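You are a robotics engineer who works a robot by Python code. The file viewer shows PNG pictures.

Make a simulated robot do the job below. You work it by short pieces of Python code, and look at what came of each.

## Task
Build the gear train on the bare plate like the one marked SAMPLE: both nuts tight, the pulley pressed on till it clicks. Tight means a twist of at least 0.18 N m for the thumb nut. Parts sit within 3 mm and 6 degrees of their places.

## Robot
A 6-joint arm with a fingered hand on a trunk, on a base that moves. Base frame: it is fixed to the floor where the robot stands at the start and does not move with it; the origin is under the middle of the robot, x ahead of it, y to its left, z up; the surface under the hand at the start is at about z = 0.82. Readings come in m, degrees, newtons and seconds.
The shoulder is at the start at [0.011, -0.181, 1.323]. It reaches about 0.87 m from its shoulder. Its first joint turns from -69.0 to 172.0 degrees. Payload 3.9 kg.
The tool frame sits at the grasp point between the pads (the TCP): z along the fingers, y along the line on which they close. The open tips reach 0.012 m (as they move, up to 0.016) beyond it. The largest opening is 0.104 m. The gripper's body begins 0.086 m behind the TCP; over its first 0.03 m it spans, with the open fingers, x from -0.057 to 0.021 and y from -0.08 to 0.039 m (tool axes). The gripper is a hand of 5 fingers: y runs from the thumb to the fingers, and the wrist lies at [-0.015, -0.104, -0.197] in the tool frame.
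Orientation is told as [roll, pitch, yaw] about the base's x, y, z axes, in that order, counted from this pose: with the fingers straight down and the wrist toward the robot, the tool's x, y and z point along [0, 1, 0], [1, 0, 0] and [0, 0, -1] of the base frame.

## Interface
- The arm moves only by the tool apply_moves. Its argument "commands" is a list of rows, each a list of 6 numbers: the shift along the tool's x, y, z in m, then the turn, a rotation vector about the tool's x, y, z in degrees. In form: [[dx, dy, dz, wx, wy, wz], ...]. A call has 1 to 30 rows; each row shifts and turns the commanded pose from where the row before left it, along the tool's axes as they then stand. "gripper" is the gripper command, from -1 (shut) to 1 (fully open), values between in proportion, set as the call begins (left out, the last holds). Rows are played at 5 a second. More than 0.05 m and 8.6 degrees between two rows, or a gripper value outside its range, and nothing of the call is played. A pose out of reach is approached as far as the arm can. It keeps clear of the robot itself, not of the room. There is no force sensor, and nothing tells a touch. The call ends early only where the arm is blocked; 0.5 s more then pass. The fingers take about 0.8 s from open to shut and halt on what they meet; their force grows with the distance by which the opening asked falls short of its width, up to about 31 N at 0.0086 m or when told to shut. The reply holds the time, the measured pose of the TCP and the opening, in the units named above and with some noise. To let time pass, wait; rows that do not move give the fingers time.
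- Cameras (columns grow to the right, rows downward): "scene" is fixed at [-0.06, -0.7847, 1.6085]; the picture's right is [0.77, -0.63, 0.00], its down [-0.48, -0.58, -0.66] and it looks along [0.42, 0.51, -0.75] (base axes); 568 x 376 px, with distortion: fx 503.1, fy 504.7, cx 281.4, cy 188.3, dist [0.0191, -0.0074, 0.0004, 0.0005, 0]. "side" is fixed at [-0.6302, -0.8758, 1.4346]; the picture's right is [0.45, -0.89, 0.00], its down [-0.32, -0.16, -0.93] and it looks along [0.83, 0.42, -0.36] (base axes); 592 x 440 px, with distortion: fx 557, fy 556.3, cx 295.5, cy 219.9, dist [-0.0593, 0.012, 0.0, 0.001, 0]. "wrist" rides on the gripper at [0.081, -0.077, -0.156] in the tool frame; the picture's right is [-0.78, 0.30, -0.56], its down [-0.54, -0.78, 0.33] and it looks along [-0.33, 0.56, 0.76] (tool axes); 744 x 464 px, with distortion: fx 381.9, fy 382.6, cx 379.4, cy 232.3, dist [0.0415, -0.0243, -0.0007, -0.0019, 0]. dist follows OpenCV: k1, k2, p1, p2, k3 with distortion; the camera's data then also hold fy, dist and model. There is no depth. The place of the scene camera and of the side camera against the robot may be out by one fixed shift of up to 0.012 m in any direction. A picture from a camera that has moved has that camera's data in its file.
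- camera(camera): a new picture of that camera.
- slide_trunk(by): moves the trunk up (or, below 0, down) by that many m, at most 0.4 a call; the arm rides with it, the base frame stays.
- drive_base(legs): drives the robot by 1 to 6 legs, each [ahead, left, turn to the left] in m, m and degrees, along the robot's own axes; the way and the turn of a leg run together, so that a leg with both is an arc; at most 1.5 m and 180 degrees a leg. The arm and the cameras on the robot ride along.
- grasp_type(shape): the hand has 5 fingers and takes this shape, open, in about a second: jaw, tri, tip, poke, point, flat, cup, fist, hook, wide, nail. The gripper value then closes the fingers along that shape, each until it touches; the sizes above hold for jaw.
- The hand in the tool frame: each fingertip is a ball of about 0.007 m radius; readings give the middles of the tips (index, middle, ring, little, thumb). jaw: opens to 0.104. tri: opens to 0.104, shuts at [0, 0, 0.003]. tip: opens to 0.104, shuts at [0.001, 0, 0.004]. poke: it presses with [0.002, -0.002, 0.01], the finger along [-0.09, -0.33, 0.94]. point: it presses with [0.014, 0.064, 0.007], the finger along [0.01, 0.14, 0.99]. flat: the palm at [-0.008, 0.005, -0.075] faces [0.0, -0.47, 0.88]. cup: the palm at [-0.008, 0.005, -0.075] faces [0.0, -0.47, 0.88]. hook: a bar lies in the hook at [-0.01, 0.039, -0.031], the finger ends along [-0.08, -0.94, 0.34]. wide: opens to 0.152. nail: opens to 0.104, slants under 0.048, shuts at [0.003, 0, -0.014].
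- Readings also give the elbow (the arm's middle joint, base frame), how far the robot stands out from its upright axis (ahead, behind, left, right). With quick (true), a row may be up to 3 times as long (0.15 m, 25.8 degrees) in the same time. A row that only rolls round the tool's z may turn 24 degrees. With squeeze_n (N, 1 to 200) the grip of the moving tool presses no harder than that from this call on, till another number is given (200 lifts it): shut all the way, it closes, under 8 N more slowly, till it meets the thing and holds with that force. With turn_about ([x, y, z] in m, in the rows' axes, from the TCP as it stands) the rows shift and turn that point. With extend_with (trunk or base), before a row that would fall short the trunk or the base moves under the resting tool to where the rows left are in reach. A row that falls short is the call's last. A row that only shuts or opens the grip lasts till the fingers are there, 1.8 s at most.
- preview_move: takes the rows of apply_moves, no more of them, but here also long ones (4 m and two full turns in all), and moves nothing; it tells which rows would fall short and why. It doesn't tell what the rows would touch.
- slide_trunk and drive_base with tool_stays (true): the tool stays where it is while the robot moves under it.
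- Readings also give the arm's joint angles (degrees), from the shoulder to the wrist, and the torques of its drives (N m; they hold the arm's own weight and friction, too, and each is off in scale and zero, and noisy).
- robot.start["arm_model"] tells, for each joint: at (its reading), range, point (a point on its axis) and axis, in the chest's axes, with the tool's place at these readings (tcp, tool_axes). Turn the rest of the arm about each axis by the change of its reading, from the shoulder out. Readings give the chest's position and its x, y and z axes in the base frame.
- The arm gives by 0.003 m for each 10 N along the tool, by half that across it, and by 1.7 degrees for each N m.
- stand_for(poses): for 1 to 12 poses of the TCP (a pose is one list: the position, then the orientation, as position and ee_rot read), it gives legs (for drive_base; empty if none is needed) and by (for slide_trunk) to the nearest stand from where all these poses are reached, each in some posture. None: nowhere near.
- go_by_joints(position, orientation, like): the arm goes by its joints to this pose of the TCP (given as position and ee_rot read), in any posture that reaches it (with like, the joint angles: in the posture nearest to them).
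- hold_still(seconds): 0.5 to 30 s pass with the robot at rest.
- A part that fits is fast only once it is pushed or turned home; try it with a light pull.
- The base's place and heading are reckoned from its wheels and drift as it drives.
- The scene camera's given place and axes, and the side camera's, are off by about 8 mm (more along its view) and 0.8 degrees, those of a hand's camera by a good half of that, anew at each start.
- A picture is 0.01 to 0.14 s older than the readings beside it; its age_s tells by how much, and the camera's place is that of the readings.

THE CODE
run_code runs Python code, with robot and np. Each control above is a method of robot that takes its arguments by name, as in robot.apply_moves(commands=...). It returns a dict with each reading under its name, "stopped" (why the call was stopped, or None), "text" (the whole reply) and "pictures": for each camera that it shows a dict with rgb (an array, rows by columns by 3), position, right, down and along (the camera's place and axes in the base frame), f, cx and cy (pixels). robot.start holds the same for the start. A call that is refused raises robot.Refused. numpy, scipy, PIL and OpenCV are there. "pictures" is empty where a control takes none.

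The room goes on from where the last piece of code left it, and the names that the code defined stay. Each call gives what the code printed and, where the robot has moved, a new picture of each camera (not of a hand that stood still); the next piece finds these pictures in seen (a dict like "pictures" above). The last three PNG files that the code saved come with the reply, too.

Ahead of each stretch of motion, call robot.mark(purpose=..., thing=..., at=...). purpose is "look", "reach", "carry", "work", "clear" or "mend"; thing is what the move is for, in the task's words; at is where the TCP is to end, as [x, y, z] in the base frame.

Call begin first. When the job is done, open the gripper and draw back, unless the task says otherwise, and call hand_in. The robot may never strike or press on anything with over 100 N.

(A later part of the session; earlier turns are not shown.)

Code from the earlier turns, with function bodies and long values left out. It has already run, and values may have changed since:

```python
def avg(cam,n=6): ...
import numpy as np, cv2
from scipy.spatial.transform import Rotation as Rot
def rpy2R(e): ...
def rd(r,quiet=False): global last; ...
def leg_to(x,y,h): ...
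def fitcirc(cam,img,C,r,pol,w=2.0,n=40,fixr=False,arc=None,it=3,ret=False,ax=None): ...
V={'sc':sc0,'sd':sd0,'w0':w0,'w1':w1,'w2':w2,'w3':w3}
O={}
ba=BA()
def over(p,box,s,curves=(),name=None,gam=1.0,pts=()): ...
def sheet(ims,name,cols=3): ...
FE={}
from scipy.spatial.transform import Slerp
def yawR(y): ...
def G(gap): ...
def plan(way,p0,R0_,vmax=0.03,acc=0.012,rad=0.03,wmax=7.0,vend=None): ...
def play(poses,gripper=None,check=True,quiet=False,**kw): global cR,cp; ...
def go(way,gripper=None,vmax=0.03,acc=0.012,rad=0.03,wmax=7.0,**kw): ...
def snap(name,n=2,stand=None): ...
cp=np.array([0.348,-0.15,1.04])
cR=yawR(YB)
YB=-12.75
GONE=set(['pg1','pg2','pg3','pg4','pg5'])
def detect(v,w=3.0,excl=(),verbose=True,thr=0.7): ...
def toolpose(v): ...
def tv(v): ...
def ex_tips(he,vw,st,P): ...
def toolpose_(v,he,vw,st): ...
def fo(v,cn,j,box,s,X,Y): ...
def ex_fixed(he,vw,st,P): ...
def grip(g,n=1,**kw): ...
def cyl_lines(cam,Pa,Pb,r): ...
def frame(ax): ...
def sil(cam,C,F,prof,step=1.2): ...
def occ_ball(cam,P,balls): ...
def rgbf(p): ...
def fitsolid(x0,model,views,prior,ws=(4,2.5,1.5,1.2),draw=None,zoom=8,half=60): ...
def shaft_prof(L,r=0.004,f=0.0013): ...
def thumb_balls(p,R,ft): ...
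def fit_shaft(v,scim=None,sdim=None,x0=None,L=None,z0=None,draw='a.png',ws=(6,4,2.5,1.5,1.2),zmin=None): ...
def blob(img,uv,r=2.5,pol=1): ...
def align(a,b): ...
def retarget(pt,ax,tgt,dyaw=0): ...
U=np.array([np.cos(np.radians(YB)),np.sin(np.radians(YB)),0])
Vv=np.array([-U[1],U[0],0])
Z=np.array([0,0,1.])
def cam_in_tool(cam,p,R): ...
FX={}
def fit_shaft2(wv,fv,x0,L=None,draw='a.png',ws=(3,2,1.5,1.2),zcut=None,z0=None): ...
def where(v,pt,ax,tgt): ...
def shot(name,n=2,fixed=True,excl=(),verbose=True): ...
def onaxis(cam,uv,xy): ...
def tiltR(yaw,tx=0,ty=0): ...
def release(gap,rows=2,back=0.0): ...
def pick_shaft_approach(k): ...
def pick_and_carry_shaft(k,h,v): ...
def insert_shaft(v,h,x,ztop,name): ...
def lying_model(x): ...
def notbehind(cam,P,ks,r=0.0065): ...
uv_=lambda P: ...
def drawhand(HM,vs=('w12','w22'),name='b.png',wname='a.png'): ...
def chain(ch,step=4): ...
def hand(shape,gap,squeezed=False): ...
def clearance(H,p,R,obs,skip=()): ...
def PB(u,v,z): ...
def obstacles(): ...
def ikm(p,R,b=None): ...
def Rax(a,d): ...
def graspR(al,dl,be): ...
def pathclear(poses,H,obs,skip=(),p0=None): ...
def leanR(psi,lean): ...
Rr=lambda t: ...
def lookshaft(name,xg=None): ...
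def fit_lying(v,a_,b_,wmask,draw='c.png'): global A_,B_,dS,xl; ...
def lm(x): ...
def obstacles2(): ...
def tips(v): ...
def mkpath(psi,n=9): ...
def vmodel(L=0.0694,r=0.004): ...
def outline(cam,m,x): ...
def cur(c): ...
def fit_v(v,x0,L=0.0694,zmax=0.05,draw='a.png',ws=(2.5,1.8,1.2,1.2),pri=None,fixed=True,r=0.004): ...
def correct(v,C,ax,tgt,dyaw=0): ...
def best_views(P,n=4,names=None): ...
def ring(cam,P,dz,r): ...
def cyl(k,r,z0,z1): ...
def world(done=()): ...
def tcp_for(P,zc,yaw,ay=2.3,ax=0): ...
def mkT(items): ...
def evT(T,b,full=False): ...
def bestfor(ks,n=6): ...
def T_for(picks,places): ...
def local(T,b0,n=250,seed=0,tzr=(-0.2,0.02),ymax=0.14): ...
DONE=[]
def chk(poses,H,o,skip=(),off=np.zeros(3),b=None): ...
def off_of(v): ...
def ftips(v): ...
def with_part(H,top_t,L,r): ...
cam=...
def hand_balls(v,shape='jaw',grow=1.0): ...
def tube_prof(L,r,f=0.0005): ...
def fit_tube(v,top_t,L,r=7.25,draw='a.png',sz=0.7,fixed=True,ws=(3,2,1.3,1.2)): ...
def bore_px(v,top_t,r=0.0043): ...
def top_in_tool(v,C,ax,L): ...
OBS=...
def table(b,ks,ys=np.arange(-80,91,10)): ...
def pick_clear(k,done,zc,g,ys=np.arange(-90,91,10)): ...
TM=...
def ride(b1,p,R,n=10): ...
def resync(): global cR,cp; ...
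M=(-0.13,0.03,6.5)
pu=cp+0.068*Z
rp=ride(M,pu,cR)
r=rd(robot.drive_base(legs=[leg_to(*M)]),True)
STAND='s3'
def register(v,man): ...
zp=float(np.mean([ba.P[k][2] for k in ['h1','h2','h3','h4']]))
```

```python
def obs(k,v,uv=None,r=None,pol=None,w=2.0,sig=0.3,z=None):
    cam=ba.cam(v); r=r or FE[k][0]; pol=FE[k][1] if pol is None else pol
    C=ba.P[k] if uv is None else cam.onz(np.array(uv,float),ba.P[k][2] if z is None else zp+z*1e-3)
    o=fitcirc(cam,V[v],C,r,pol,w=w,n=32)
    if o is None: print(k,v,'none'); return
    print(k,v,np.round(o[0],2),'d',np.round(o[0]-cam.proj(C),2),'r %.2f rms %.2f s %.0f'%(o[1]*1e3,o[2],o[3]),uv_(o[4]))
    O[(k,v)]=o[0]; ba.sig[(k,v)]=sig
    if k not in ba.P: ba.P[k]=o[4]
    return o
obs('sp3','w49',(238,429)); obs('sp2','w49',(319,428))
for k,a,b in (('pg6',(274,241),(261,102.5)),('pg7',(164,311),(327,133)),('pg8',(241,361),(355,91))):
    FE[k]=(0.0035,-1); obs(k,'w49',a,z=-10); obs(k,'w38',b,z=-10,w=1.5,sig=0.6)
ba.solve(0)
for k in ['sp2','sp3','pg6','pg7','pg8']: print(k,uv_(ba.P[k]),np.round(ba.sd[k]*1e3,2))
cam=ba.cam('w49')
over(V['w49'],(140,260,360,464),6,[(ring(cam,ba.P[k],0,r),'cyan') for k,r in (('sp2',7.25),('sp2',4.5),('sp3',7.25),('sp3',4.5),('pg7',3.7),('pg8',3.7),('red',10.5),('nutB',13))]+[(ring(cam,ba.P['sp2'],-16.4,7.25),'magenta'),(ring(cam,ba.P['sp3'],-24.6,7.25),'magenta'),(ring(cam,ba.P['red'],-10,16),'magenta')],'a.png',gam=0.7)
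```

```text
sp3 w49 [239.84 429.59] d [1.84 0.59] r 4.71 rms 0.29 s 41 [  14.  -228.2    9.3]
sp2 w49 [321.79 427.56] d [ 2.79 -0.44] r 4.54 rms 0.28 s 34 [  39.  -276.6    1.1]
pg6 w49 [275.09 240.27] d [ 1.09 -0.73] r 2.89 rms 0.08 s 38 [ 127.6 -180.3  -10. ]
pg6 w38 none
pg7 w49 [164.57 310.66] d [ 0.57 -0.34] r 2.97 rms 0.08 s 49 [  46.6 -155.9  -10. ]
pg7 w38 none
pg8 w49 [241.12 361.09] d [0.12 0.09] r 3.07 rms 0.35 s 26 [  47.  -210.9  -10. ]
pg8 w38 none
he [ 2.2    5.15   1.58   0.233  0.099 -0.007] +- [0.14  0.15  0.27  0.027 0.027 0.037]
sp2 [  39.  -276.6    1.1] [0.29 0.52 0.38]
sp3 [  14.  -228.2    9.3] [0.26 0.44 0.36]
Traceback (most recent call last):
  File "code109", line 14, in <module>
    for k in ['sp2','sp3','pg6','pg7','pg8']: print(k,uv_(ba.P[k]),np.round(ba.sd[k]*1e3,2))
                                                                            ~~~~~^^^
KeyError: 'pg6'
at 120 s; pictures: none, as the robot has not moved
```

```python
GONE|={'pg6','pg7','pg8'}
for k in ('pg6','pg7','pg8'): FE[k]=(0.003,-1)
OFF=off_of('w49')[0]; print(OFF*1e3)
NV=[49]
def look(fixed=True,verbose=True,**kw):
    global OFF
    NV[0]+=1; v='w%d'%NV[0]; shot(v,fixed=fixed,verbose=verbose,**kw); n=sum(1 for k,vv in O if vv==v)
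    o=off_of(v)[0]; print('off',np.round(o*1e3,1),'features',n)
    if n>=3: OFF=o
    return v
def dyaw_st(): return np.degrees(ba.st.get(STAND,np.zeros(6))[5])
def to_cmd(p,R):
    """world pose -> commanded pose, from the present offset"""
    Rz=Rax(Z,-dyaw_st()); return cp+Rz@(p-(cp+OFF)), Rz@R
def reach(k,zc,yaw,gap,via=(),ax=-3.3,ay=1.0,up=35,vmax=0.035,skip=(),name=None,dry=False,lift=0):
    pg,Rg=to_cmd(*tcp_for(ba.P[k],zc,yaw,ay=ay,ax=ax)); way=[]
    if lift: way.append((cp+lift*1e-3*Z,cR))
    pts=[to_cmd(p,Rg)[0] for p in via]+[pg+up*1e-3*Z]
    sl=Slerp([0,1],Rot.from_matrix([cR,Rg])); P0=way[-1][0] if way else cp
    s=np.cumsum(np.linalg.norm(np.diff([P0]+pts,axis=0),axis=1))
    way+=[(p,sl(t/s[-1]).as_matrix()) for p,t in zip(pts,s)]+[(pg,Rg)]
    poses=plan(way,cp,cR,vmax=vmax,acc=0.007,rad=0.03)
    c,m=chk(poses,hand('jaw',gap),OBS,skip=('board','bench',k,k+'P')+tuple(skip),off=OFF)
    if dry or c<2 or m<5: print('not moved'); return False
    robot.mark(purpose='reach',thing=name or k,at=[float(x) for x in pg])
    r=play(poses,gripper=G(gap*1e-3)); return not r['bad']
def intool(v,P):
    tp,tR=toolpose(v); return np.round(tR.T@(P-tp)*1e3,1)
if reach('sp3',9.3-6,30,21,up=45,name='third spacer'):
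    v=look(); print(intool(v,ba.P['sp3']),last['fingertips'])
```

```text
[ 1.4822 -0.1817 -0.3443]
rows 10 clear (10.8, 'thumb', 'slB') at 9 ik min 31 at 5
t 122.6 p [0.3334, -0.534, 0.8603] e [0.0, 0.2, 17.0] err mm [-1.  -1.6  0.9] gap 0.0195 q [3.6, 58.3, 0.0, 65.2, 83.4, -50.4, -42.0] tq [7.62, 15.77, 0.27, 4.63, -0.43, 0.49, -0.02]
w50 dpose [-0.22  0.79 -0.31] [-0.029 -0.119 -0.057] b6:0.05 sp3:0.11 red:0.16 slA:0.02
w50 tool [ 0.3349 -0.5339  0.8603] [ 0.0901  0.0734 17.0963] read [0.3334, -0.534, 0.8603] [0.0, 0.2, 17.0]
off [ 0.4 -1.4  0.9] features 4
[-2.5  2.3 -1.3] [[0.0063, 0.0182, 0.0042], [-0.0111, 0.018, 0.0046], [-0.0265, 0.0181, 0.0005], [-0.0427, 0.0194, -0.0117], [0.0001, -0.0181, 0.0031]]
at 123 s; pictures: scene, wrist, side
```

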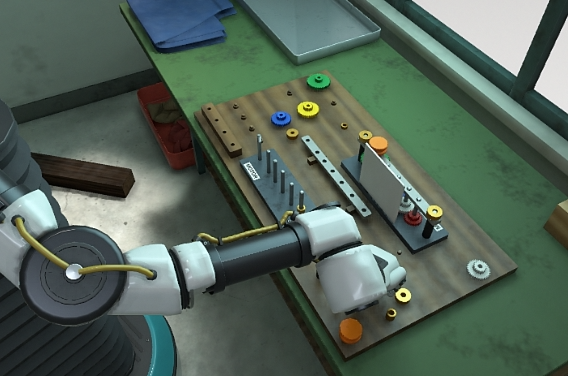

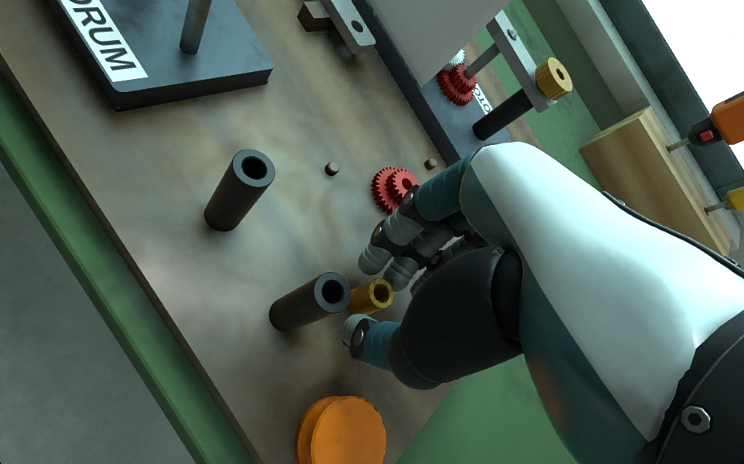

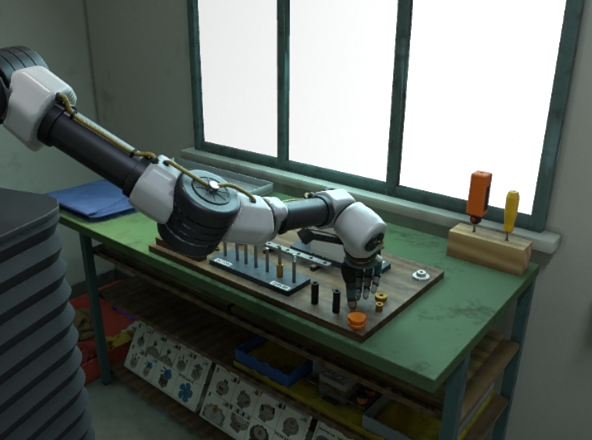

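```python
for k,uv in (('pg6',(432,163)),('pg7',(332,167))): obs(k,v,uv,w=1.5)
ba.solve(0); print([(k,uv_(ba.P[k])) for k in ('pg6','pg7')]); GONE-={'pg6','pg7'}
def close_on(v,P,want,gap,sq=7):
    d=(intool(v,P)-np.array(want))*1e-3; pn=cp+cR@d
    r=play([(pn,cR)]*2,gripper=G(gap*1e-3),squeeze_n=sq); print(last['fingertips']); return r
def carry(k,h,ztop_post,top_t,L,yaw,r=7.3,over_z=None,gap=8,via=None,name=None,hover=5,dry=False,vmax=0.035,lift=25,skip=()):
    Rw_=yawR(YB+yaw); t=uv_(ba.P[h]); pt,Rp=to_cmd(PB(t[0],t[1],ztop_post+hover+L)-Rw_@np.array(top_t)*1e-3,Rw_)
    zo=pt[2]+((over_z-ztop_post-hover)*1e-3 if over_z else 0.008)
    sl=Slerp([0,1],Rot.from_matrix([cR,Rp])); d=pt-cp; d[2]=0; D=np.linalg.norm(d)
    way=[(cp+lift*1e-3*Z,cR)]
    if via is None: way+=[(np.r_[(cp+d*0.15)[:2],zo],sl(0.2).as_matrix()),(np.r_[(pt-d/D*0.008)[:2],zo],Rp)]
    else: way+=[(to_cmd(p,Rp)[0],sl(t_).as_matrix()) for p,t_ in via]
    way.append((pt,Rp))
    poses=plan(way,cp,cR,vmax=vmax,acc=0.007,rad=0.03)
    Hh=hand('jaw',gap,True)
    if r<10: Hh=with_part(Hh,top_t,L,r)
    else: Hh['part']=np.array([(top_t[0]+(r-3)*np.cos(a),top_t[1]+(r-3)*np.sin(a),top_t[2]+L-3,3) for a in np.linspace(0,6.28,40)])
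    c,m=chk(poses[1:],Hh,OBS,skip=(k,k+'P','board',h)+tuple(skip),off=OFF)
    if dry or c<3 or m<5: print('not moved'); return False
    GONE.add(k); robot.mark(purpose='carry',thing=name or k,at=[float(x) for x in pt]); return not play(poses)['bad']
close_on(v,ba.P['sp3'],(-3.3,1.0,-2.6),4)
GONE.add('sp3'); v=look(fixed=False); tt=intool(v,ba.P['sp3']); print(tt,bore_px(v,tt))
if carry('sp3','h4',60,[-3.8,0.8,tt[2]],24.6,20,over_z=86,name='third spacer'):
    v=look(); print(last['fingertips']); C,ax=fit_tube(v,[-3.8,0.8,tt[2]],24.6)
```

```text
pg6 w50 [431.42 162.04] d [-0.58 -0.96] r 2.74 rms 0.46 s 20 [ 127.3 -180.   -10. ]
pg7 w50 [333.53 166.18] d [ 1.53 -0.82] r 2.85 rms 0.09 s 35 [  46.9 -155.9  -10. ]
he [ 2.18   5.14   1.6    0.232  0.102 -0.01 ] +- [0.14  0.15  0.27  0.027 0.026 0.037]
[('pg6', array([ 127.7, -180.2,  -10.2])), ('pg7', array([  46.5, -155.9,   -9.6]))]
t 123.5 p [0.3348, -0.5323, 0.8582] e [0.0, 0.2, 17.0] err mm [-0.7 -0.9  0.4] gap 0.0101 q [4.0, 57.8, 0.0, 64.9, 82.8, -50.5, -42.2] tq [7.05, 16.23, 0.6, 3.67, -0.31, 0.53, -0.04]
[[0.0061, 0.0102, 0.0035], [-0.011, 0.0112, 0.0039], [-0.0278, 0.006, 0.0004], [-0.0437, 0.0077, -0.0122], [0.0004, -0.0117, 0.0011]]
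w51 dpose [-0.87 -1.53 -0.25] [-0.102 -0.143 -0.158] b6:0.07 red:0.10 slA:0.04 pg7:0.10
w51 tool [ 0.3358 -0.5327  0.8582] [ 0.0951  0.1212 17.0929] read [0.3348, -0.5323, 0.8582] [0.0, 0.2, 17.0]
off [ 0.2 -1.4  0.4] features 4
[-3.4  1.1 -3.3] [384.4552 291.7385]
rows 13 clear (8.0, 'part', 'drum') at 8 ik min 7 at 4
t 127.4 p [0.3732, -0.3048, 0.9399] e [0.3, 0.2, 7.3] err mm [-0.1  0.2  1.8] gap 0.0077 q [1.8, 39.3, 0.0, 109.0, 33.8, -69.9, 12.0] tq [7.28, 8.59, 0.27, 6.33, -0.95, 0.79, 0.13]
w52 dpose [ 0.03  0.48 -0.51] [ 0.011  0.017 -0.017] b0:0.11 b1:0.12 b2:0.03 b3:0.03 studM:0.10 studD:0.02 sp1:0.06 red:0.16 nutA:0.09 t1:0.02 t2:0.09 t3:0.03 pg6:0.46
w52 tool [ 0.3739 -0.3053  0.9395] [0.2276 0.1142 7.3398] read [0.3732, -0.3048, 0.9399] [0.3, 0.2, 7.3]
off [ 0.5 -0.3  1.4] features 13
[[0.0058, 0.0092, 0.0039], [-0.0112, 0.0109, 0.0042], [-0.0264, 0.0048, 0.0005], [-0.0413, 0.0067, -0.0122], [-0.0012, -0.0109, 0.003]]
bore [384.71 293.87] 4.75 0.16 on z [ 1.2  1.7 90.5]
bottom [ 0.48  1.29 66.62  0.98  1.27] +- [0.16 0.06 0.2  0.43 0.24] res 0.41 top in tool [-3.3  1.5 -3.9]
at 127 s; pictures: scene, wrist, side, a.png
```

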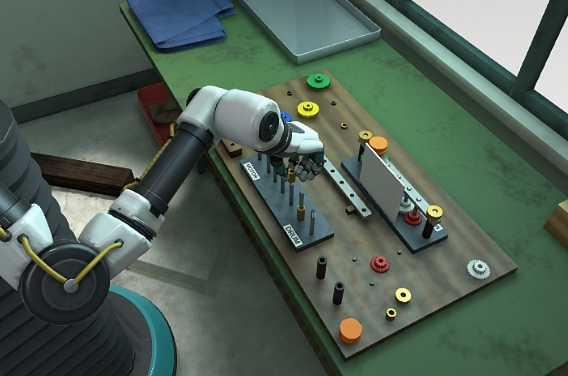

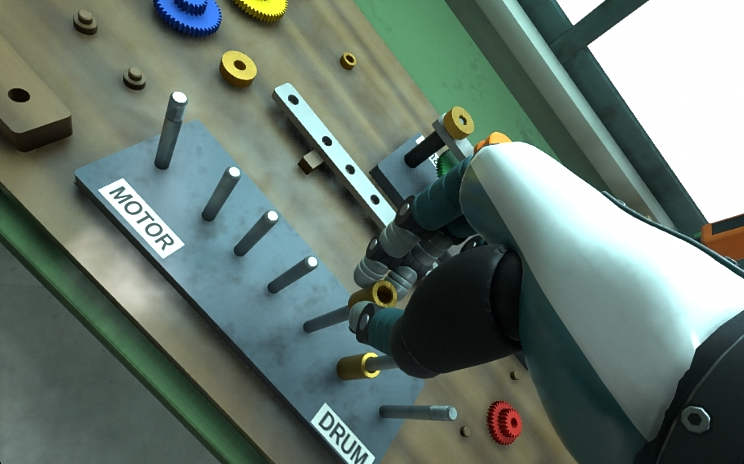

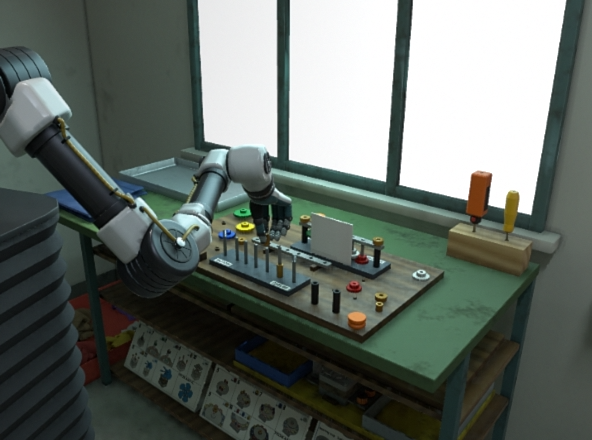

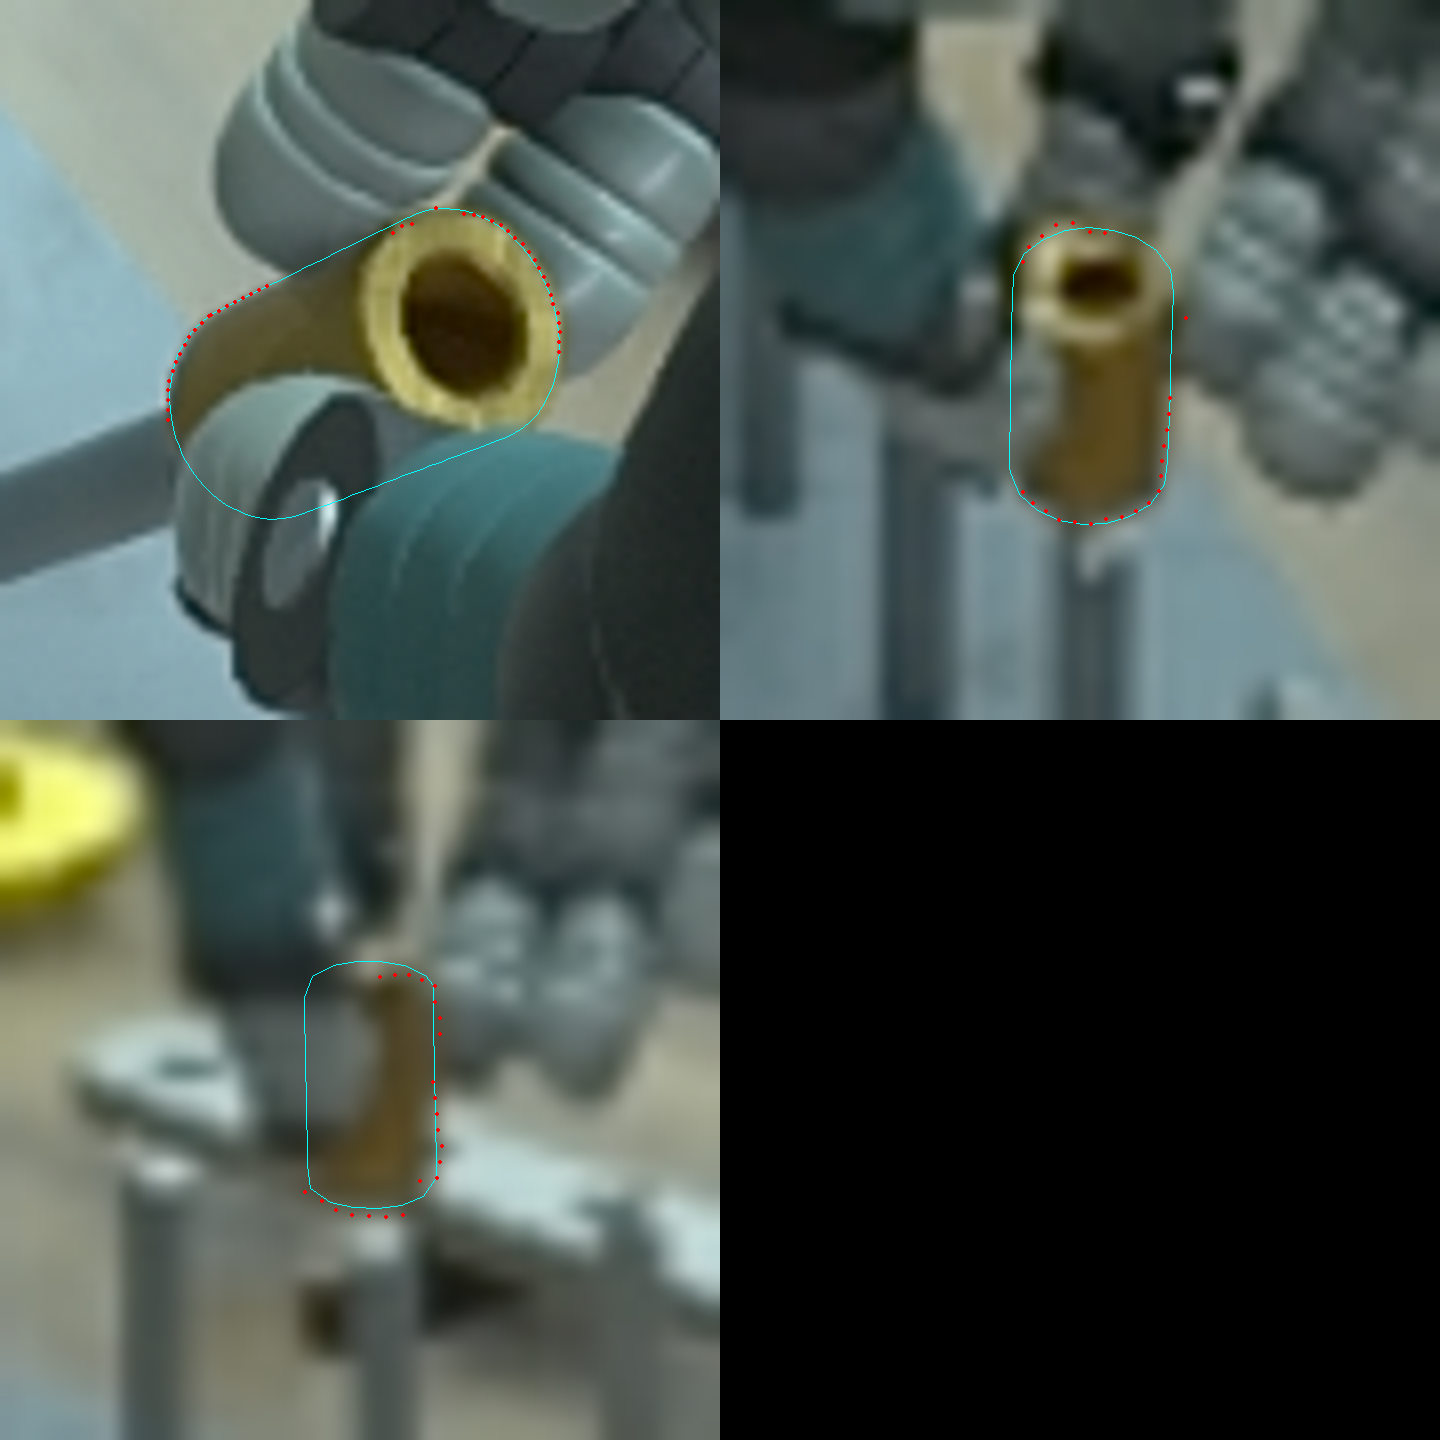

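```python
def slip_on(v,C,ax,L,top,depth=7,tilt=0.5,rb=0.0043,name=None):
    global tt
    tt=top_in_tool(v,C,ax,L); b0=bore_px(v,tt,rb); d=uv_(top)
    pa,Ra=correct(v,C,Z+(ax-Z)*tilt,PB(d[0],d[1],d[2]+2.0))
    robot.mark(purpose='carry',thing=name,at=[float(x) for x in pa-(d[2]+2)*1e-3*Z])
    play(plan([(pa,Ra)],cp,cR,vmax=0.0035,acc=0.005)+plan([(pa-(depth+2)*1e-3*Z,Ra)],pa,Ra,vmax=0.0035,acc=0.005),quiet=True)
    v2=look(verbose=False); b1=bore_px(v2,tt,rb); tp,tR=toolpose(v2); B=uv_(tp+tR@(tt*1e-3))-[0,0,L]
    print('bore px',b0,b1,'bottom now',B,last['fingertips'])
    return v2,(b1 is not None and np.linalg.norm(b1-b0)<2.2 and abs(B[2]-(d[2]-depth))<1.8),B
def slide_down(B,h,zend,gap,opengap,k,name,vmax=0.014,release=True,extra=()):
    t=uv_(ba.P[h]); dl=np.clip(t[:2]-B[:2],-1,1)*0.5
    poses=plan([(cp-(B[2]-zend)*1e-3*Z+dl[0]*1e-3*U+dl[1]*1e-3*Vv,cR)],cp,cR,vmax=vmax,acc=0.005)
    sk=(('index',h),('middle',h),('thumb',h),k,k+'P','plate')+tuple(extra)
    c,m=chk(poses,hand('jaw',gap,True),OBS,skip=sk,off=OFF); c2,m=chk(poses,hand('jaw',opengap),OBS,skip=sk,off=OFF)
    if min(c,c2)<1.5: print('not moved'); return None
    play(poses); v=look(fixed=False,verbose=False); tp,tR=toolpose(v); print('top now',uv_(tp+tR@(tt*1e-3)),bore_px(v,tt),last['fingertips'])
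    if release: let_go(k,name,opengap)
    return v
def let_go(k,name,opengap):
    global OBS
    robot.mark(purpose='clear',thing=name,at=[float(x) for x in cp+0.07*Z]); play([(cp,cR)]*2,gripper=G(opengap*1e-3),quiet=True)
    DONE.append(k); OBS=world(DONE)
v,ok,B=slip_on(v,C,ax,24.6,ba.P['t4'],name='third spacer'); print(ok)
if ok: slide_down(B,'h4',0.3,8,20,'sp3','third spacer')
```

```text
w53 tool [ 0.3735 -0.3065  0.925 ] [ 0.6796 -0.2623  7.3245] read [0.3734, -0.3062, 0.9243] [0.6, -0.2, 7.3]
off [ 0.8 -0.1  1. ] features 12
bore px [384.7054 293.8716] [384.7004 293.8565] bottom now [ 0.8  0.6 52. ] [[0.0058, 0.0092, 0.0039], [-0.0112, 0.0109, 0.0042], [-0.0264, 0.0048, 0.0005], [-0.0413, 0.0067, -0.0122], [-0.0012, -0.0109, 0.003]]
True
rows 6 clear (9.6, 'little', 'sp4') at 5 ik min 37 at 0
rows 6 clear (13.5, 'index', 'h3') at 2 ik min 37 at 0
t 130.3 p [0.3724, -0.3052, 0.8718] e [0.5, -0.7, 7.3] err mm [ 0.2  1.4 -0.5] gap 0.0077 q [0.3, 32.7, 0.0, 100.4, 29.8, -61.2, 5.6] tq [6.7, 8.62, 0.28, 6.52, -0.73, 0.55, 0.06]
w54 tool [ 0.3723 -0.3054  0.8724] [ 0.3794 -0.7054  7.3445] read [0.3724, -0.3052, 0.8718] [0.5, -0.7, 7.3]
off [0.1 1.2 0.1] features 6
top now [-0.6  1.4 24.1] [385.1778 293.9672] [[0.0058, 0.0092, 0.0039], [-0.0112, 0.0109, 0.0042], [-0.0264, 0.0048, 0.0005], [-0.0413, 0.0067, -0.0122], [-0.0012, -0.0109, 0.003]]
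at 132 s; pictures: scene, wrist, side
```

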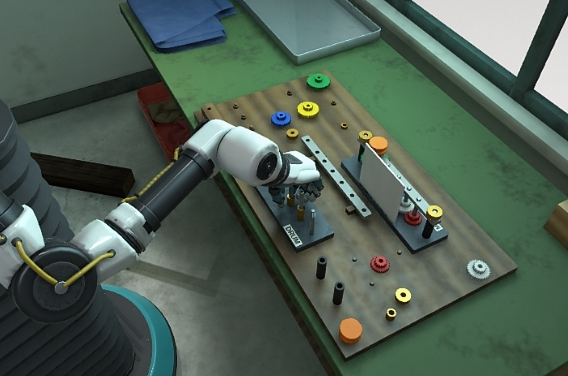

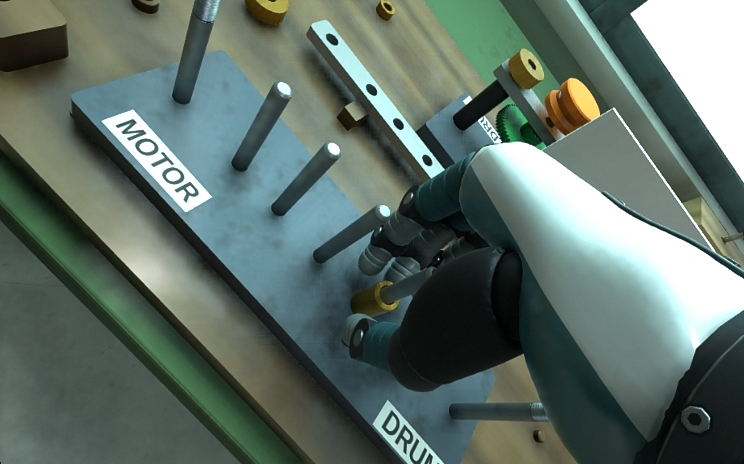

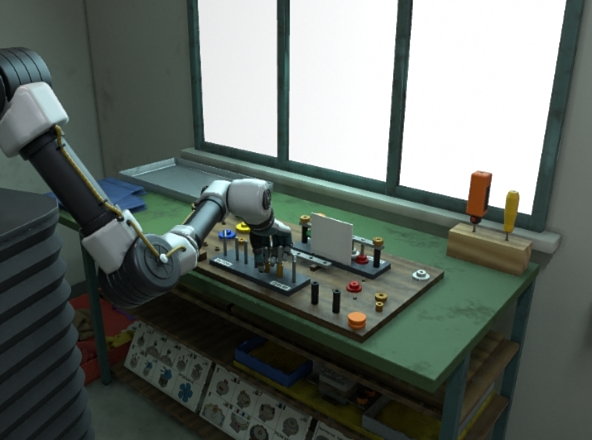

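```python
for y in (-20,-10,0,10,20,30):
    p,R=tcp_for(ba.P['sp2'],-4.4,y,ay=1.0,ax=-3.3); print(y,[(round(c[0],1),)+c[1:] for c in clearance(hand('jaw',19.5),p,R,OBS,skip=('sp2',))[:3]],round(ikm(p,R)[0]))
if reach('sp2',-4.4,20,20,via=[PB(12,-45,98),PB(35,-200,75)],lift=66,up=35,name='second spacer'):
    v=look(); print(intool(v,ba.P['sp2']),last['fingertips'])
```

```text
-20 [(2.9, 'index', 'board'), (2.9, 'middle', 'board'), (3.0, 'thumb', 'board')] 40
-10 [(2.8, 'index', 'nutB'), (2.9, 'index', 'board'), (2.9, 'middle', 'board')] 36
0 [(2.2, 'index', 'nutB'), (2.9, 'index', 'board'), (2.9, 'middle', 'board')] 32
10 [(2.6, 'index', 'nutB'), (2.9, 'index', 'board'), (2.9, 'middle', 'board')] 27
20 [(2.9, 'index', 'board'), (2.9, 'middle', 'board'), (3.0, 'thumb', 'board')] 17
30 [(2.9, 'index', 'board'), (2.9, 'middle', 'board'), (3.0, 'thumb', 'board')] -50
rows 16 clear (1.6, 'middle', 'sp3') at 0 ik min 16 at 15
not moved
at 132 s; pictures: none, as the robot has not moved
```

```python
if reach('sp2',-4.2,16,19.5,via=[PB(12,-45,98),PB(35,-200,75)],lift=66,up=35,name='second spacer',skip=('sp3',)):
    v=look(); print(intool(v,ba.P['sp2']),last['fingertips'])
```

```text
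rows 16 clear (3.8, 'index', 'nutB') at 15 ik min 22 at 15
t 135.4 p [0.3513, -0.5878, 0.8494] e [0.2, 0.0, 3.4] err mm [ 1.6 -1.5 -2.1] gap 0.0205 q [18.9, 53.2, 0.0, 45.7, 74.4, -50.1, -41.9] tq [8.03, 14.32, 0.6, 4.44, -0.31, 0.43, -0.11]
w55 dpose [-0.82 -0.7  -0.69] [ 0.118 -0.042  0.01 ] red:0.30 white:0.13 slA:0.06 pg7:0.07
w55 tool [ 0.3513 -0.588   0.8503] [ 0.3773 -0.1233  3.4252] read [0.3513, -0.5878, 0.8494] [0.2, 0.0, 3.4]
off [ 1.6 -1.7 -1.2] features 4
[-0.3  0.1 -3.1] [[0.0057, 0.0172, 0.0049], [-0.011, 0.0171, 0.0037], [-0.027, 0.0168, -0.0007], [-0.0421, 0.0186, -0.0119], [-0.0004, -0.0194, 0.0034]]
at 135 s; pictures: scene, wrist, side
```

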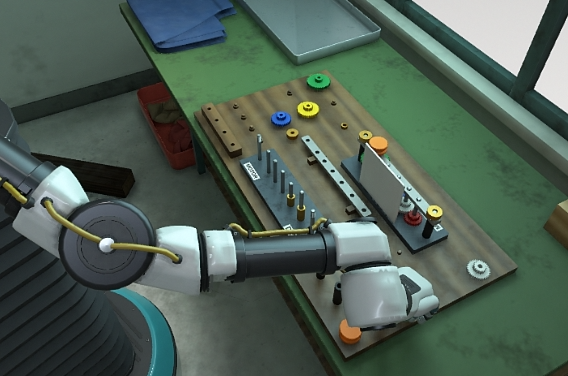

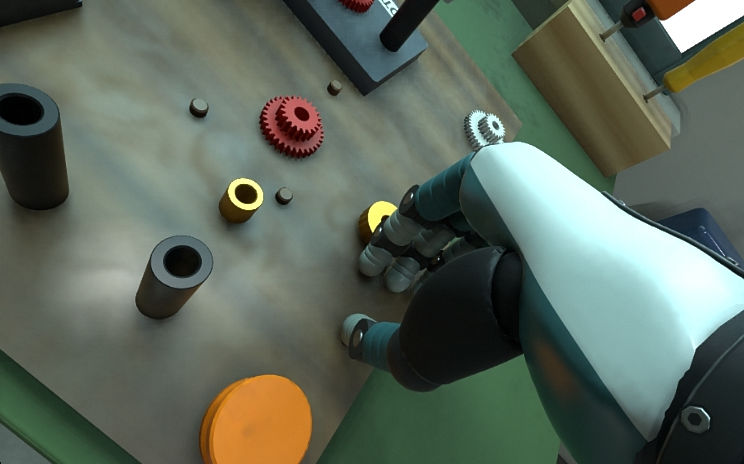

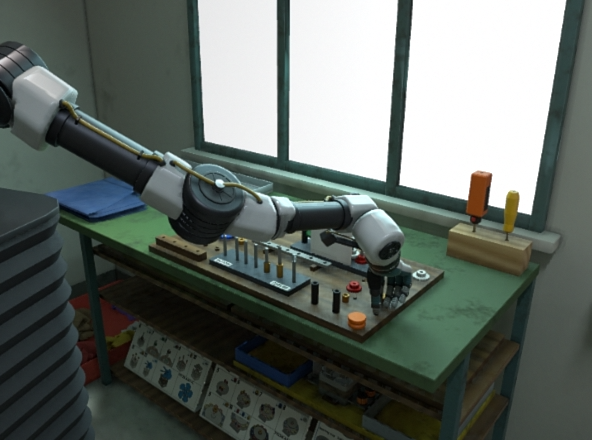

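```python
for key in [k for k in O if k[0]=='sp2']: del O[key]
cam=ba.cam(v); print(v)
o=fitcirc(cam,V[v],cam.onz(np.array([245.,191]),zp+0.0011),0.0046,1,w=3,n=32); print(uv_(o[4]),o[1:4])
Pn=o[4]
cur=[(ring(cam,Pn,0,7.25),'cyan'),(ring(cam,Pn,-16.4,7.25),'magenta'),(ring(cam,ba.P['sp2'],0,7.25),'red'),(ring(cam,ba.P['sp3'],-24.6,7.25),'red')]
cur+=[(ring(cam,ba.P[k],0,r),'lime') for k,r in (('slA',7.8),('slB',7.8),('nutB',13),('red',10.5),('pul',18),('pg7',3),('pg8',3),('pg6',3),('white',11))]
over(V[v],(0,40,520,464),2.8,cur,'a.png',gam=0.7)
sheet([over(FX['w53'][1],(290,245,430,345),5,gam=0.7),over(FX[v][1],(290,245,430,345),5,gam=0.7),over(FX['w53'][0],(290,235,430,360),5,gam=0.7),over(FX[v][0],(290,235,430,360),5,gam=0.7)],'b.png',2)
```

```text
w55
[  25.2 -201.8    1.1] (np.float64(0.004722439607152193), 0.1117965950959308, 111.04583740234375)
at 135 s; pictures: a.png, b.png
```

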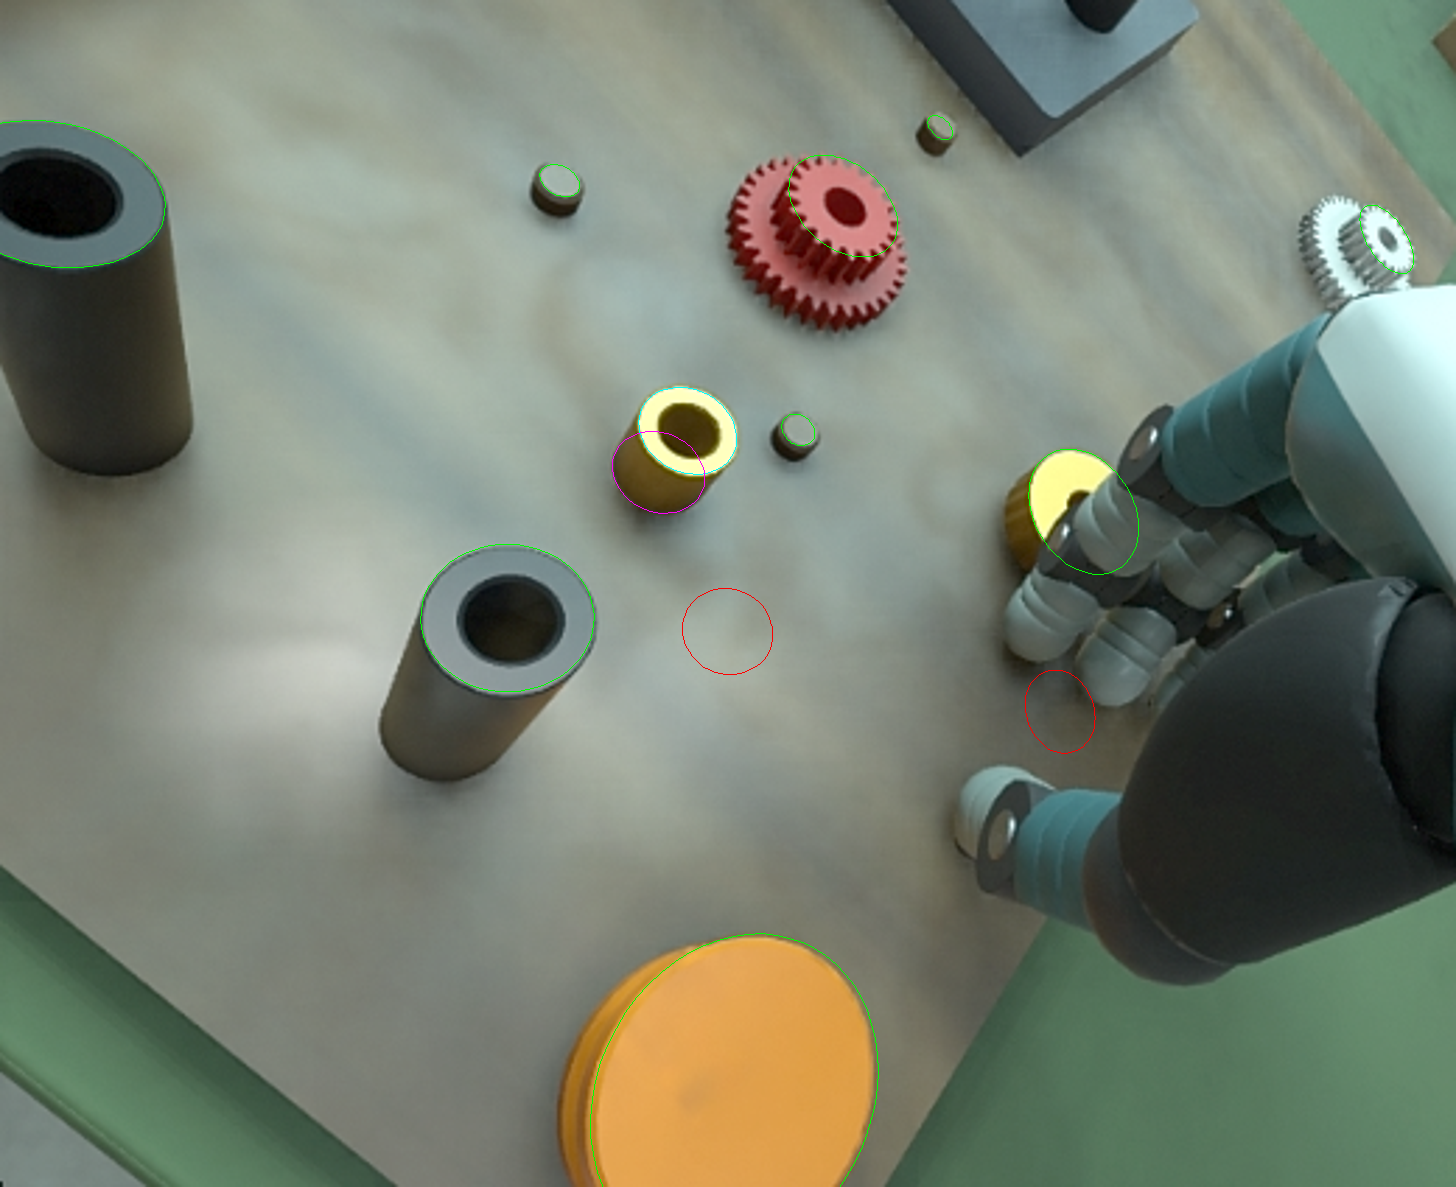

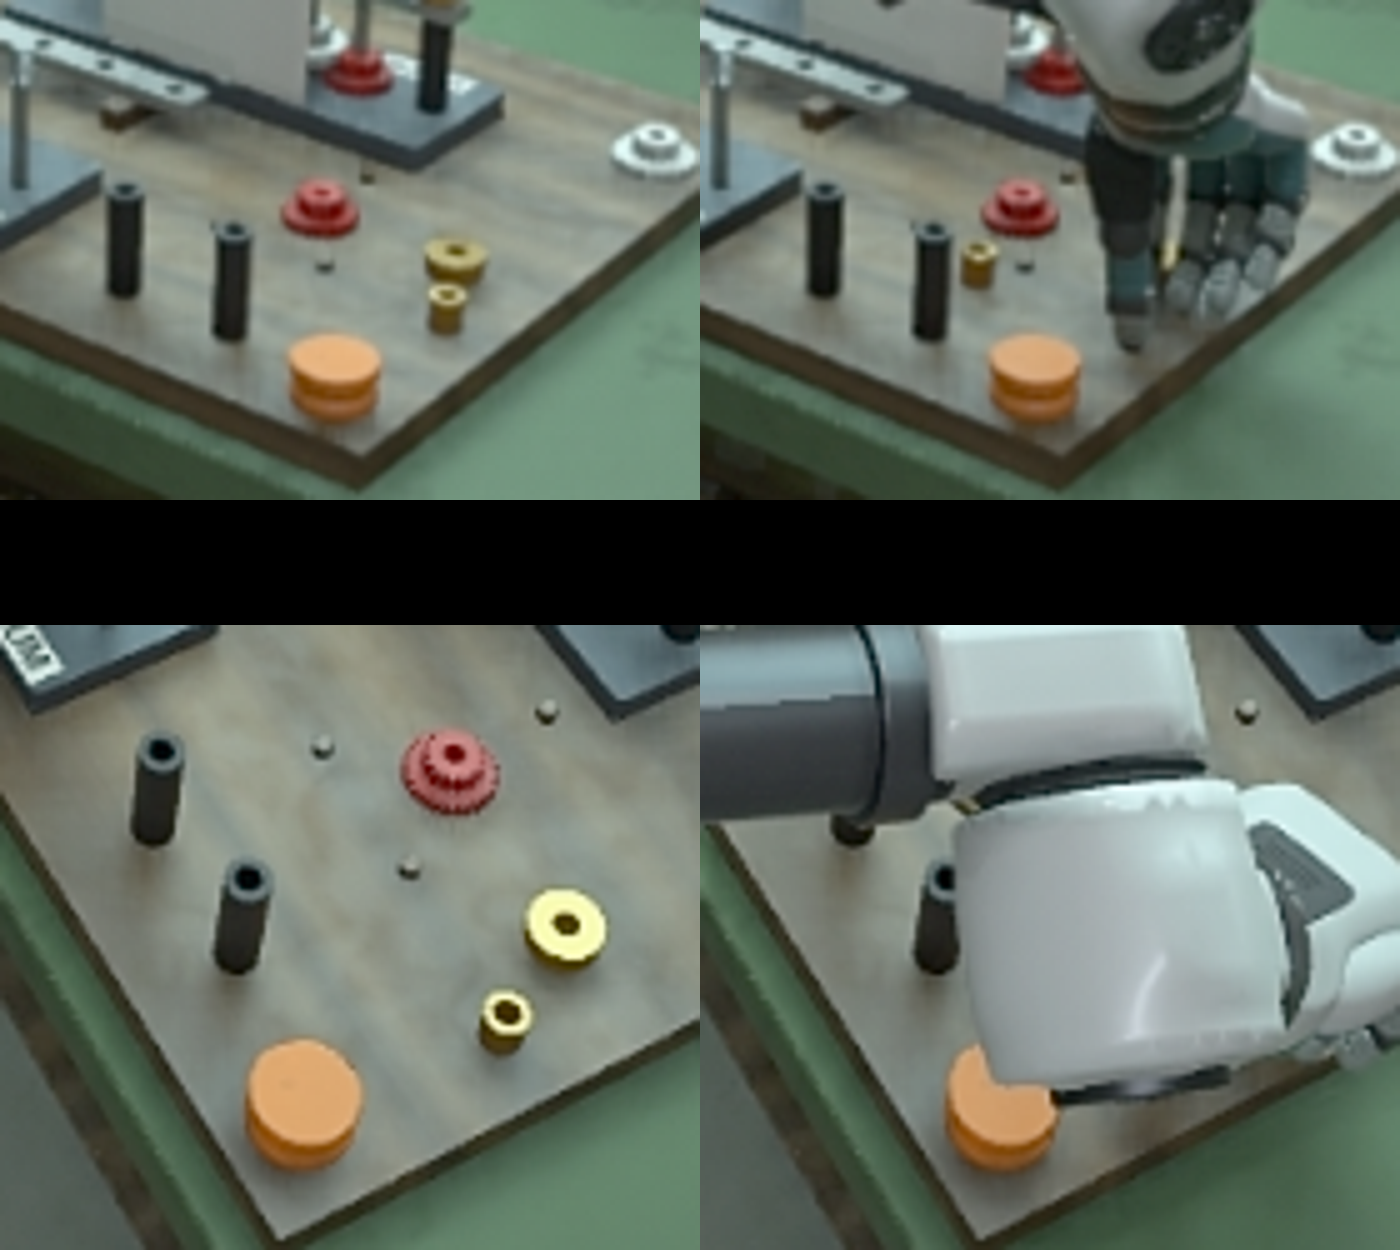

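```python
ba.P['sp2']=Pn.copy(); O[('sp2',v)]=o[0]; ba.sig[('sp2',v)]=0.3
obs('pg8',v,(285,194),w=1.5); ba.solve(0); GONE.discard('pg8'); print(uv_(ba.P['pg8']))
_world0=world
def world(done=()):
    o=_world0(done)
    for k in ('pg6','pg7','pg8'): o[k]=cyl(k,3.9,-16,-9.5)
    for k in ('pg1','pg2','pg3','pg4','pg5'): o[k]=cyl(k,6,-16,-3)
    return o
OBS=world(DONE)
for y in (-30,-20,-10,0,10,20,30,40,50):
    p,R=tcp_for(ba.P['sp2'],-3.6,y,ay=1.0,ax=-3.3); print(y,[(round(c[0],1),)+c[1:] for c in clearance(hand('jaw',20),p,R,OBS,skip=('sp2','board'))[:3]],round(ikm(p,R)[0]),round(ikm(p+0.06*Z,R)[0]))
```

```text
pg8 w55 [285.5  193.29] d [ 0.5  -0.71] r 2.97 rms 0.11 s 35 [  47.2 -211.1  -10. ]
he [ 2.17   5.15   1.61   0.228  0.109 -0.   ] +- [0.14  0.15  0.27  0.026 0.025 0.035]
[  46.9 -210.7   -9.6]
-30 [(2.1, 'index', 'pg8'), (4.8, 'middle', 'pg8'), (14.0, 'thumb', 'slA')] 58 47
-20 [(2.4, 'middle', 'pg8'), (4.5, 'index', 'pg8'), (14.5, 'thumb', 'slB')] 54 43
-10 [(0.7, 'middle', 'pg8'), (7.3, 'index', 'pg8'), (8.8, 'thumb', 'slB')] 49 39
0 [(-0.2, 'middle', 'pg8'), (3.6, 'thumb', 'slB'), (9.3, 'ring', 'pg8')] 44 35
10 [(-0.4, 'thumb', 'slB'), (-0.2, 'middle', 'pg8'), (6.3, 'ring', 'pg8')] 41 34
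20 [(-2.2, 'thumb', 'slB'), (0.7, 'middle', 'pg8'), (4.2, 'ring', 'pg8')] 38 34
30 [(-1.0, 'thumb', 'slB'), (2.5, 'middle', 'pg8'), (3.3, 'ring', 'pg8')] 35 34
40 [(2.5, 'thumb', 'slB'), (3.4, 'ring', 'pg8'), (4.9, 'middle', 'pg8')] 30 32
50 [(4.4, 'ring', 'pg8'), (7.5, 'middle', 'pg8'), (7.5, 'thumb', 'slB')] 20 29
at 135 s; pictures: none, as the robot has not moved
```

```python
def hover(k,zc,yaw,gap,**kw):
    return reach(k,zc,yaw,gap,**kw)
def descend(v,P,want,gap=None,vmax=0.007):
    d=(intool(v,P)-np.array(want))*1e-3; pn=cp+cR@d; lat=np.r_[(pn-cp)[:2],0]
    return go([(cp+lat+0.3*(pn-cp)[2]*Z,cR),(pn,cR)],gripper=None if gap is None else G(gap*1e-3),vmax=vmax,acc=0.004,rad=0.005)
OFF=np.array([0.0008,-0.0012,0.0])
if reach('sp2',1.1+17,-25,20,via=[PB(38,-250,28)],lift=24,up=6,name='second spacer',vmax=0.025):
    v=look(); print(intool(v,ba.P['sp2']),last['fingertips'])
```

```text
rows 11 clear (5.8, 'index', 'nutB') at 0 ik min 22 at 0
t 138.0 p [0.3565, -0.5064, 0.8743] e [0.3, -0.1, -37.7] err mm [1.5 1.5 0.4] gap 0.0204 q [-0.6, 46.8, 0.0, 82.8, 20.1, -56.8, 48.5] tq [7.24, 13.23, 0.2, 5.16, -1.12, 0.46, -0.03]
w56 dpose [0.73 0.47 0.17] [-0.031 -0.133 -0.036] b6:0.20 red:0.33 white:0.11 slB:0.21 pg7:0.20
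w56 tool [ 0.3567 -0.5078  0.874 ] [  0.4576  -0.1068 -37.6766] read [0.3565, -0.5064, 0.8743] [0.3, -0.1, -37.7]
off [1.7 0.1 0.1] features 5
[-5.1  1.  20.6] [[0.0057, 0.0172, 0.0049], [-0.011, 0.0171, 0.0037], [-0.027, 0.0168, -0.0007], [-0.0421, 0.0186, -0.0119], [0.0004, -0.0182, 0.0033]]
at 138 s; pictures: scene, wrist, side
```

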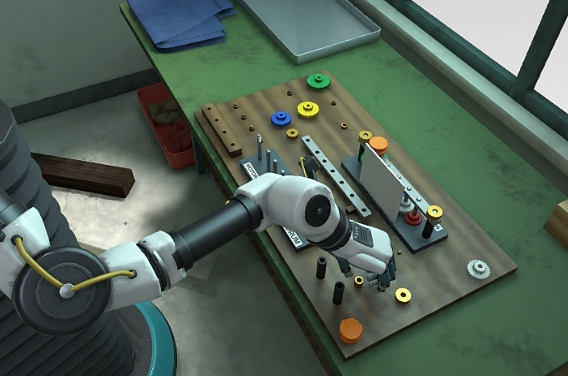

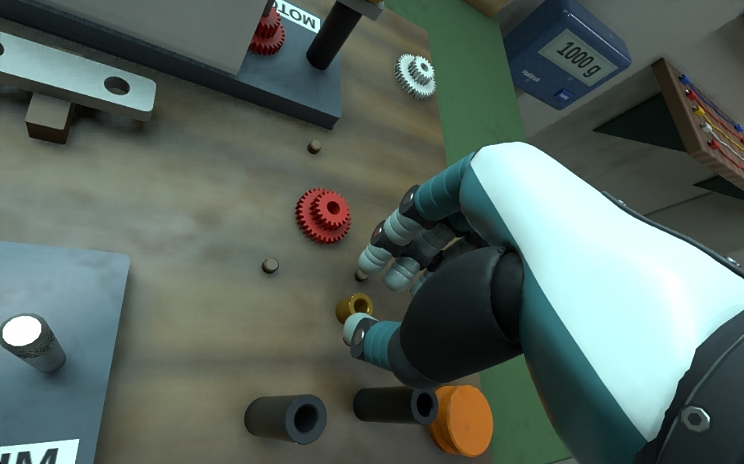

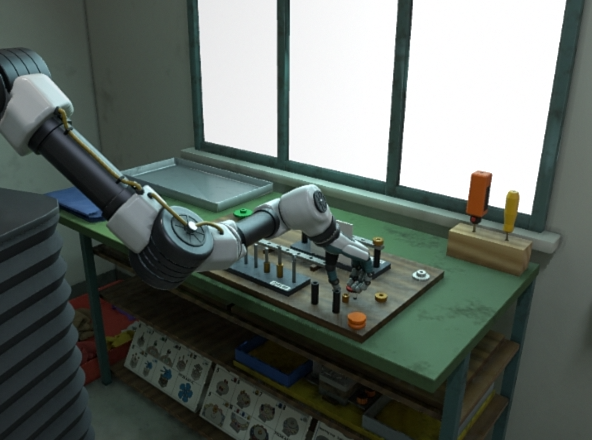

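```python
print(bore_px(v,intool(v,ba.P['sp2'])),ba.cam(v).proj(ba.P['sp2']))
robot.mark(purpose='reach',thing='second spacer',at=[float(x) for x in cp-0.0215*Z])
descend(v,ba.P['sp2'],(-3.3,1.0,-1.0))
v=look(fixed=False,verbose=False); t_=intool(v,ba.P['sp2']); b=bore_px(v,t_); print(t_,b,ba.cam(v).proj(ba.P['sp2']))
if np.linalg.norm(b-ba.cam(v).proj(ba.P['sp2']))<2:
    close_on(v,ba.P['sp2'],(-3.3,1.0,-1.0),4); GONE.add('sp2')
    v=look(fixed=False,verbose=False); tt=intool(v,ba.P['sp2']); print(tt,bore_px(v,tt))
    over(V[v],(320,240,440,350),7,[],'a.png',gam=0.7)
```

```text
[360.2442 305.9421] [361.2207 305.9642]
t 139.2 p [0.3541, -0.509, 0.8509] e [0.3, 0.0, -37.6] err mm [ 0.2  0.3 -1.4] gap 0.0204 q [0.3, 44.2, 0.0, 79.1, 18.4, -53.9, 47.0] tq [6.25, 13.43, 0.96, 5.93, -1.18, 0.5, 0.08]
w57 tool [ 0.3547 -0.5087  0.8515] [  0.469   -0.0683 -37.5782] read [0.3541, -0.509, 0.8509] [0.3, 0.0, -37.6]
off [ 0.9  0.7 -0.7] features 5
[-3.1  2.  -1.9] [381.5517 293.7944] [382.5369 293.4404]
t 140.1 p [0.3553, -0.5097, 0.8529] e [0.3, 0.0, -37.6] err mm [ 0.5  0.1 -0.3] gap 0.0094 q [0.6, 44.3, 0.0, 78.8, 18.6, -54.0, 46.7] tq [6.91, 13.57, 0.39, 5.34, -1.15, 0.55, 0.08]
[[0.0062, 0.0117, 0.0044], [-0.0117, 0.0114, 0.004], [-0.0268, 0.0074, -0.0001], [-0.0424, 0.0102, -0.0125], [-0.0006, -0.0113, 0.0032]]
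w58 tool [ 0.3558 -0.5102  0.8529] [  0.4332  -0.0756 -37.6039] read [0.3553, -0.5097, 0.8529] [0.3, 0.0, -37.6]
off [ 1.  -0.4 -0.3] features 5
[-2.5  0.3 -0.5] [379.9353 293.9453]
at 140 s; pictures: scene, wrist, side, a.png
```

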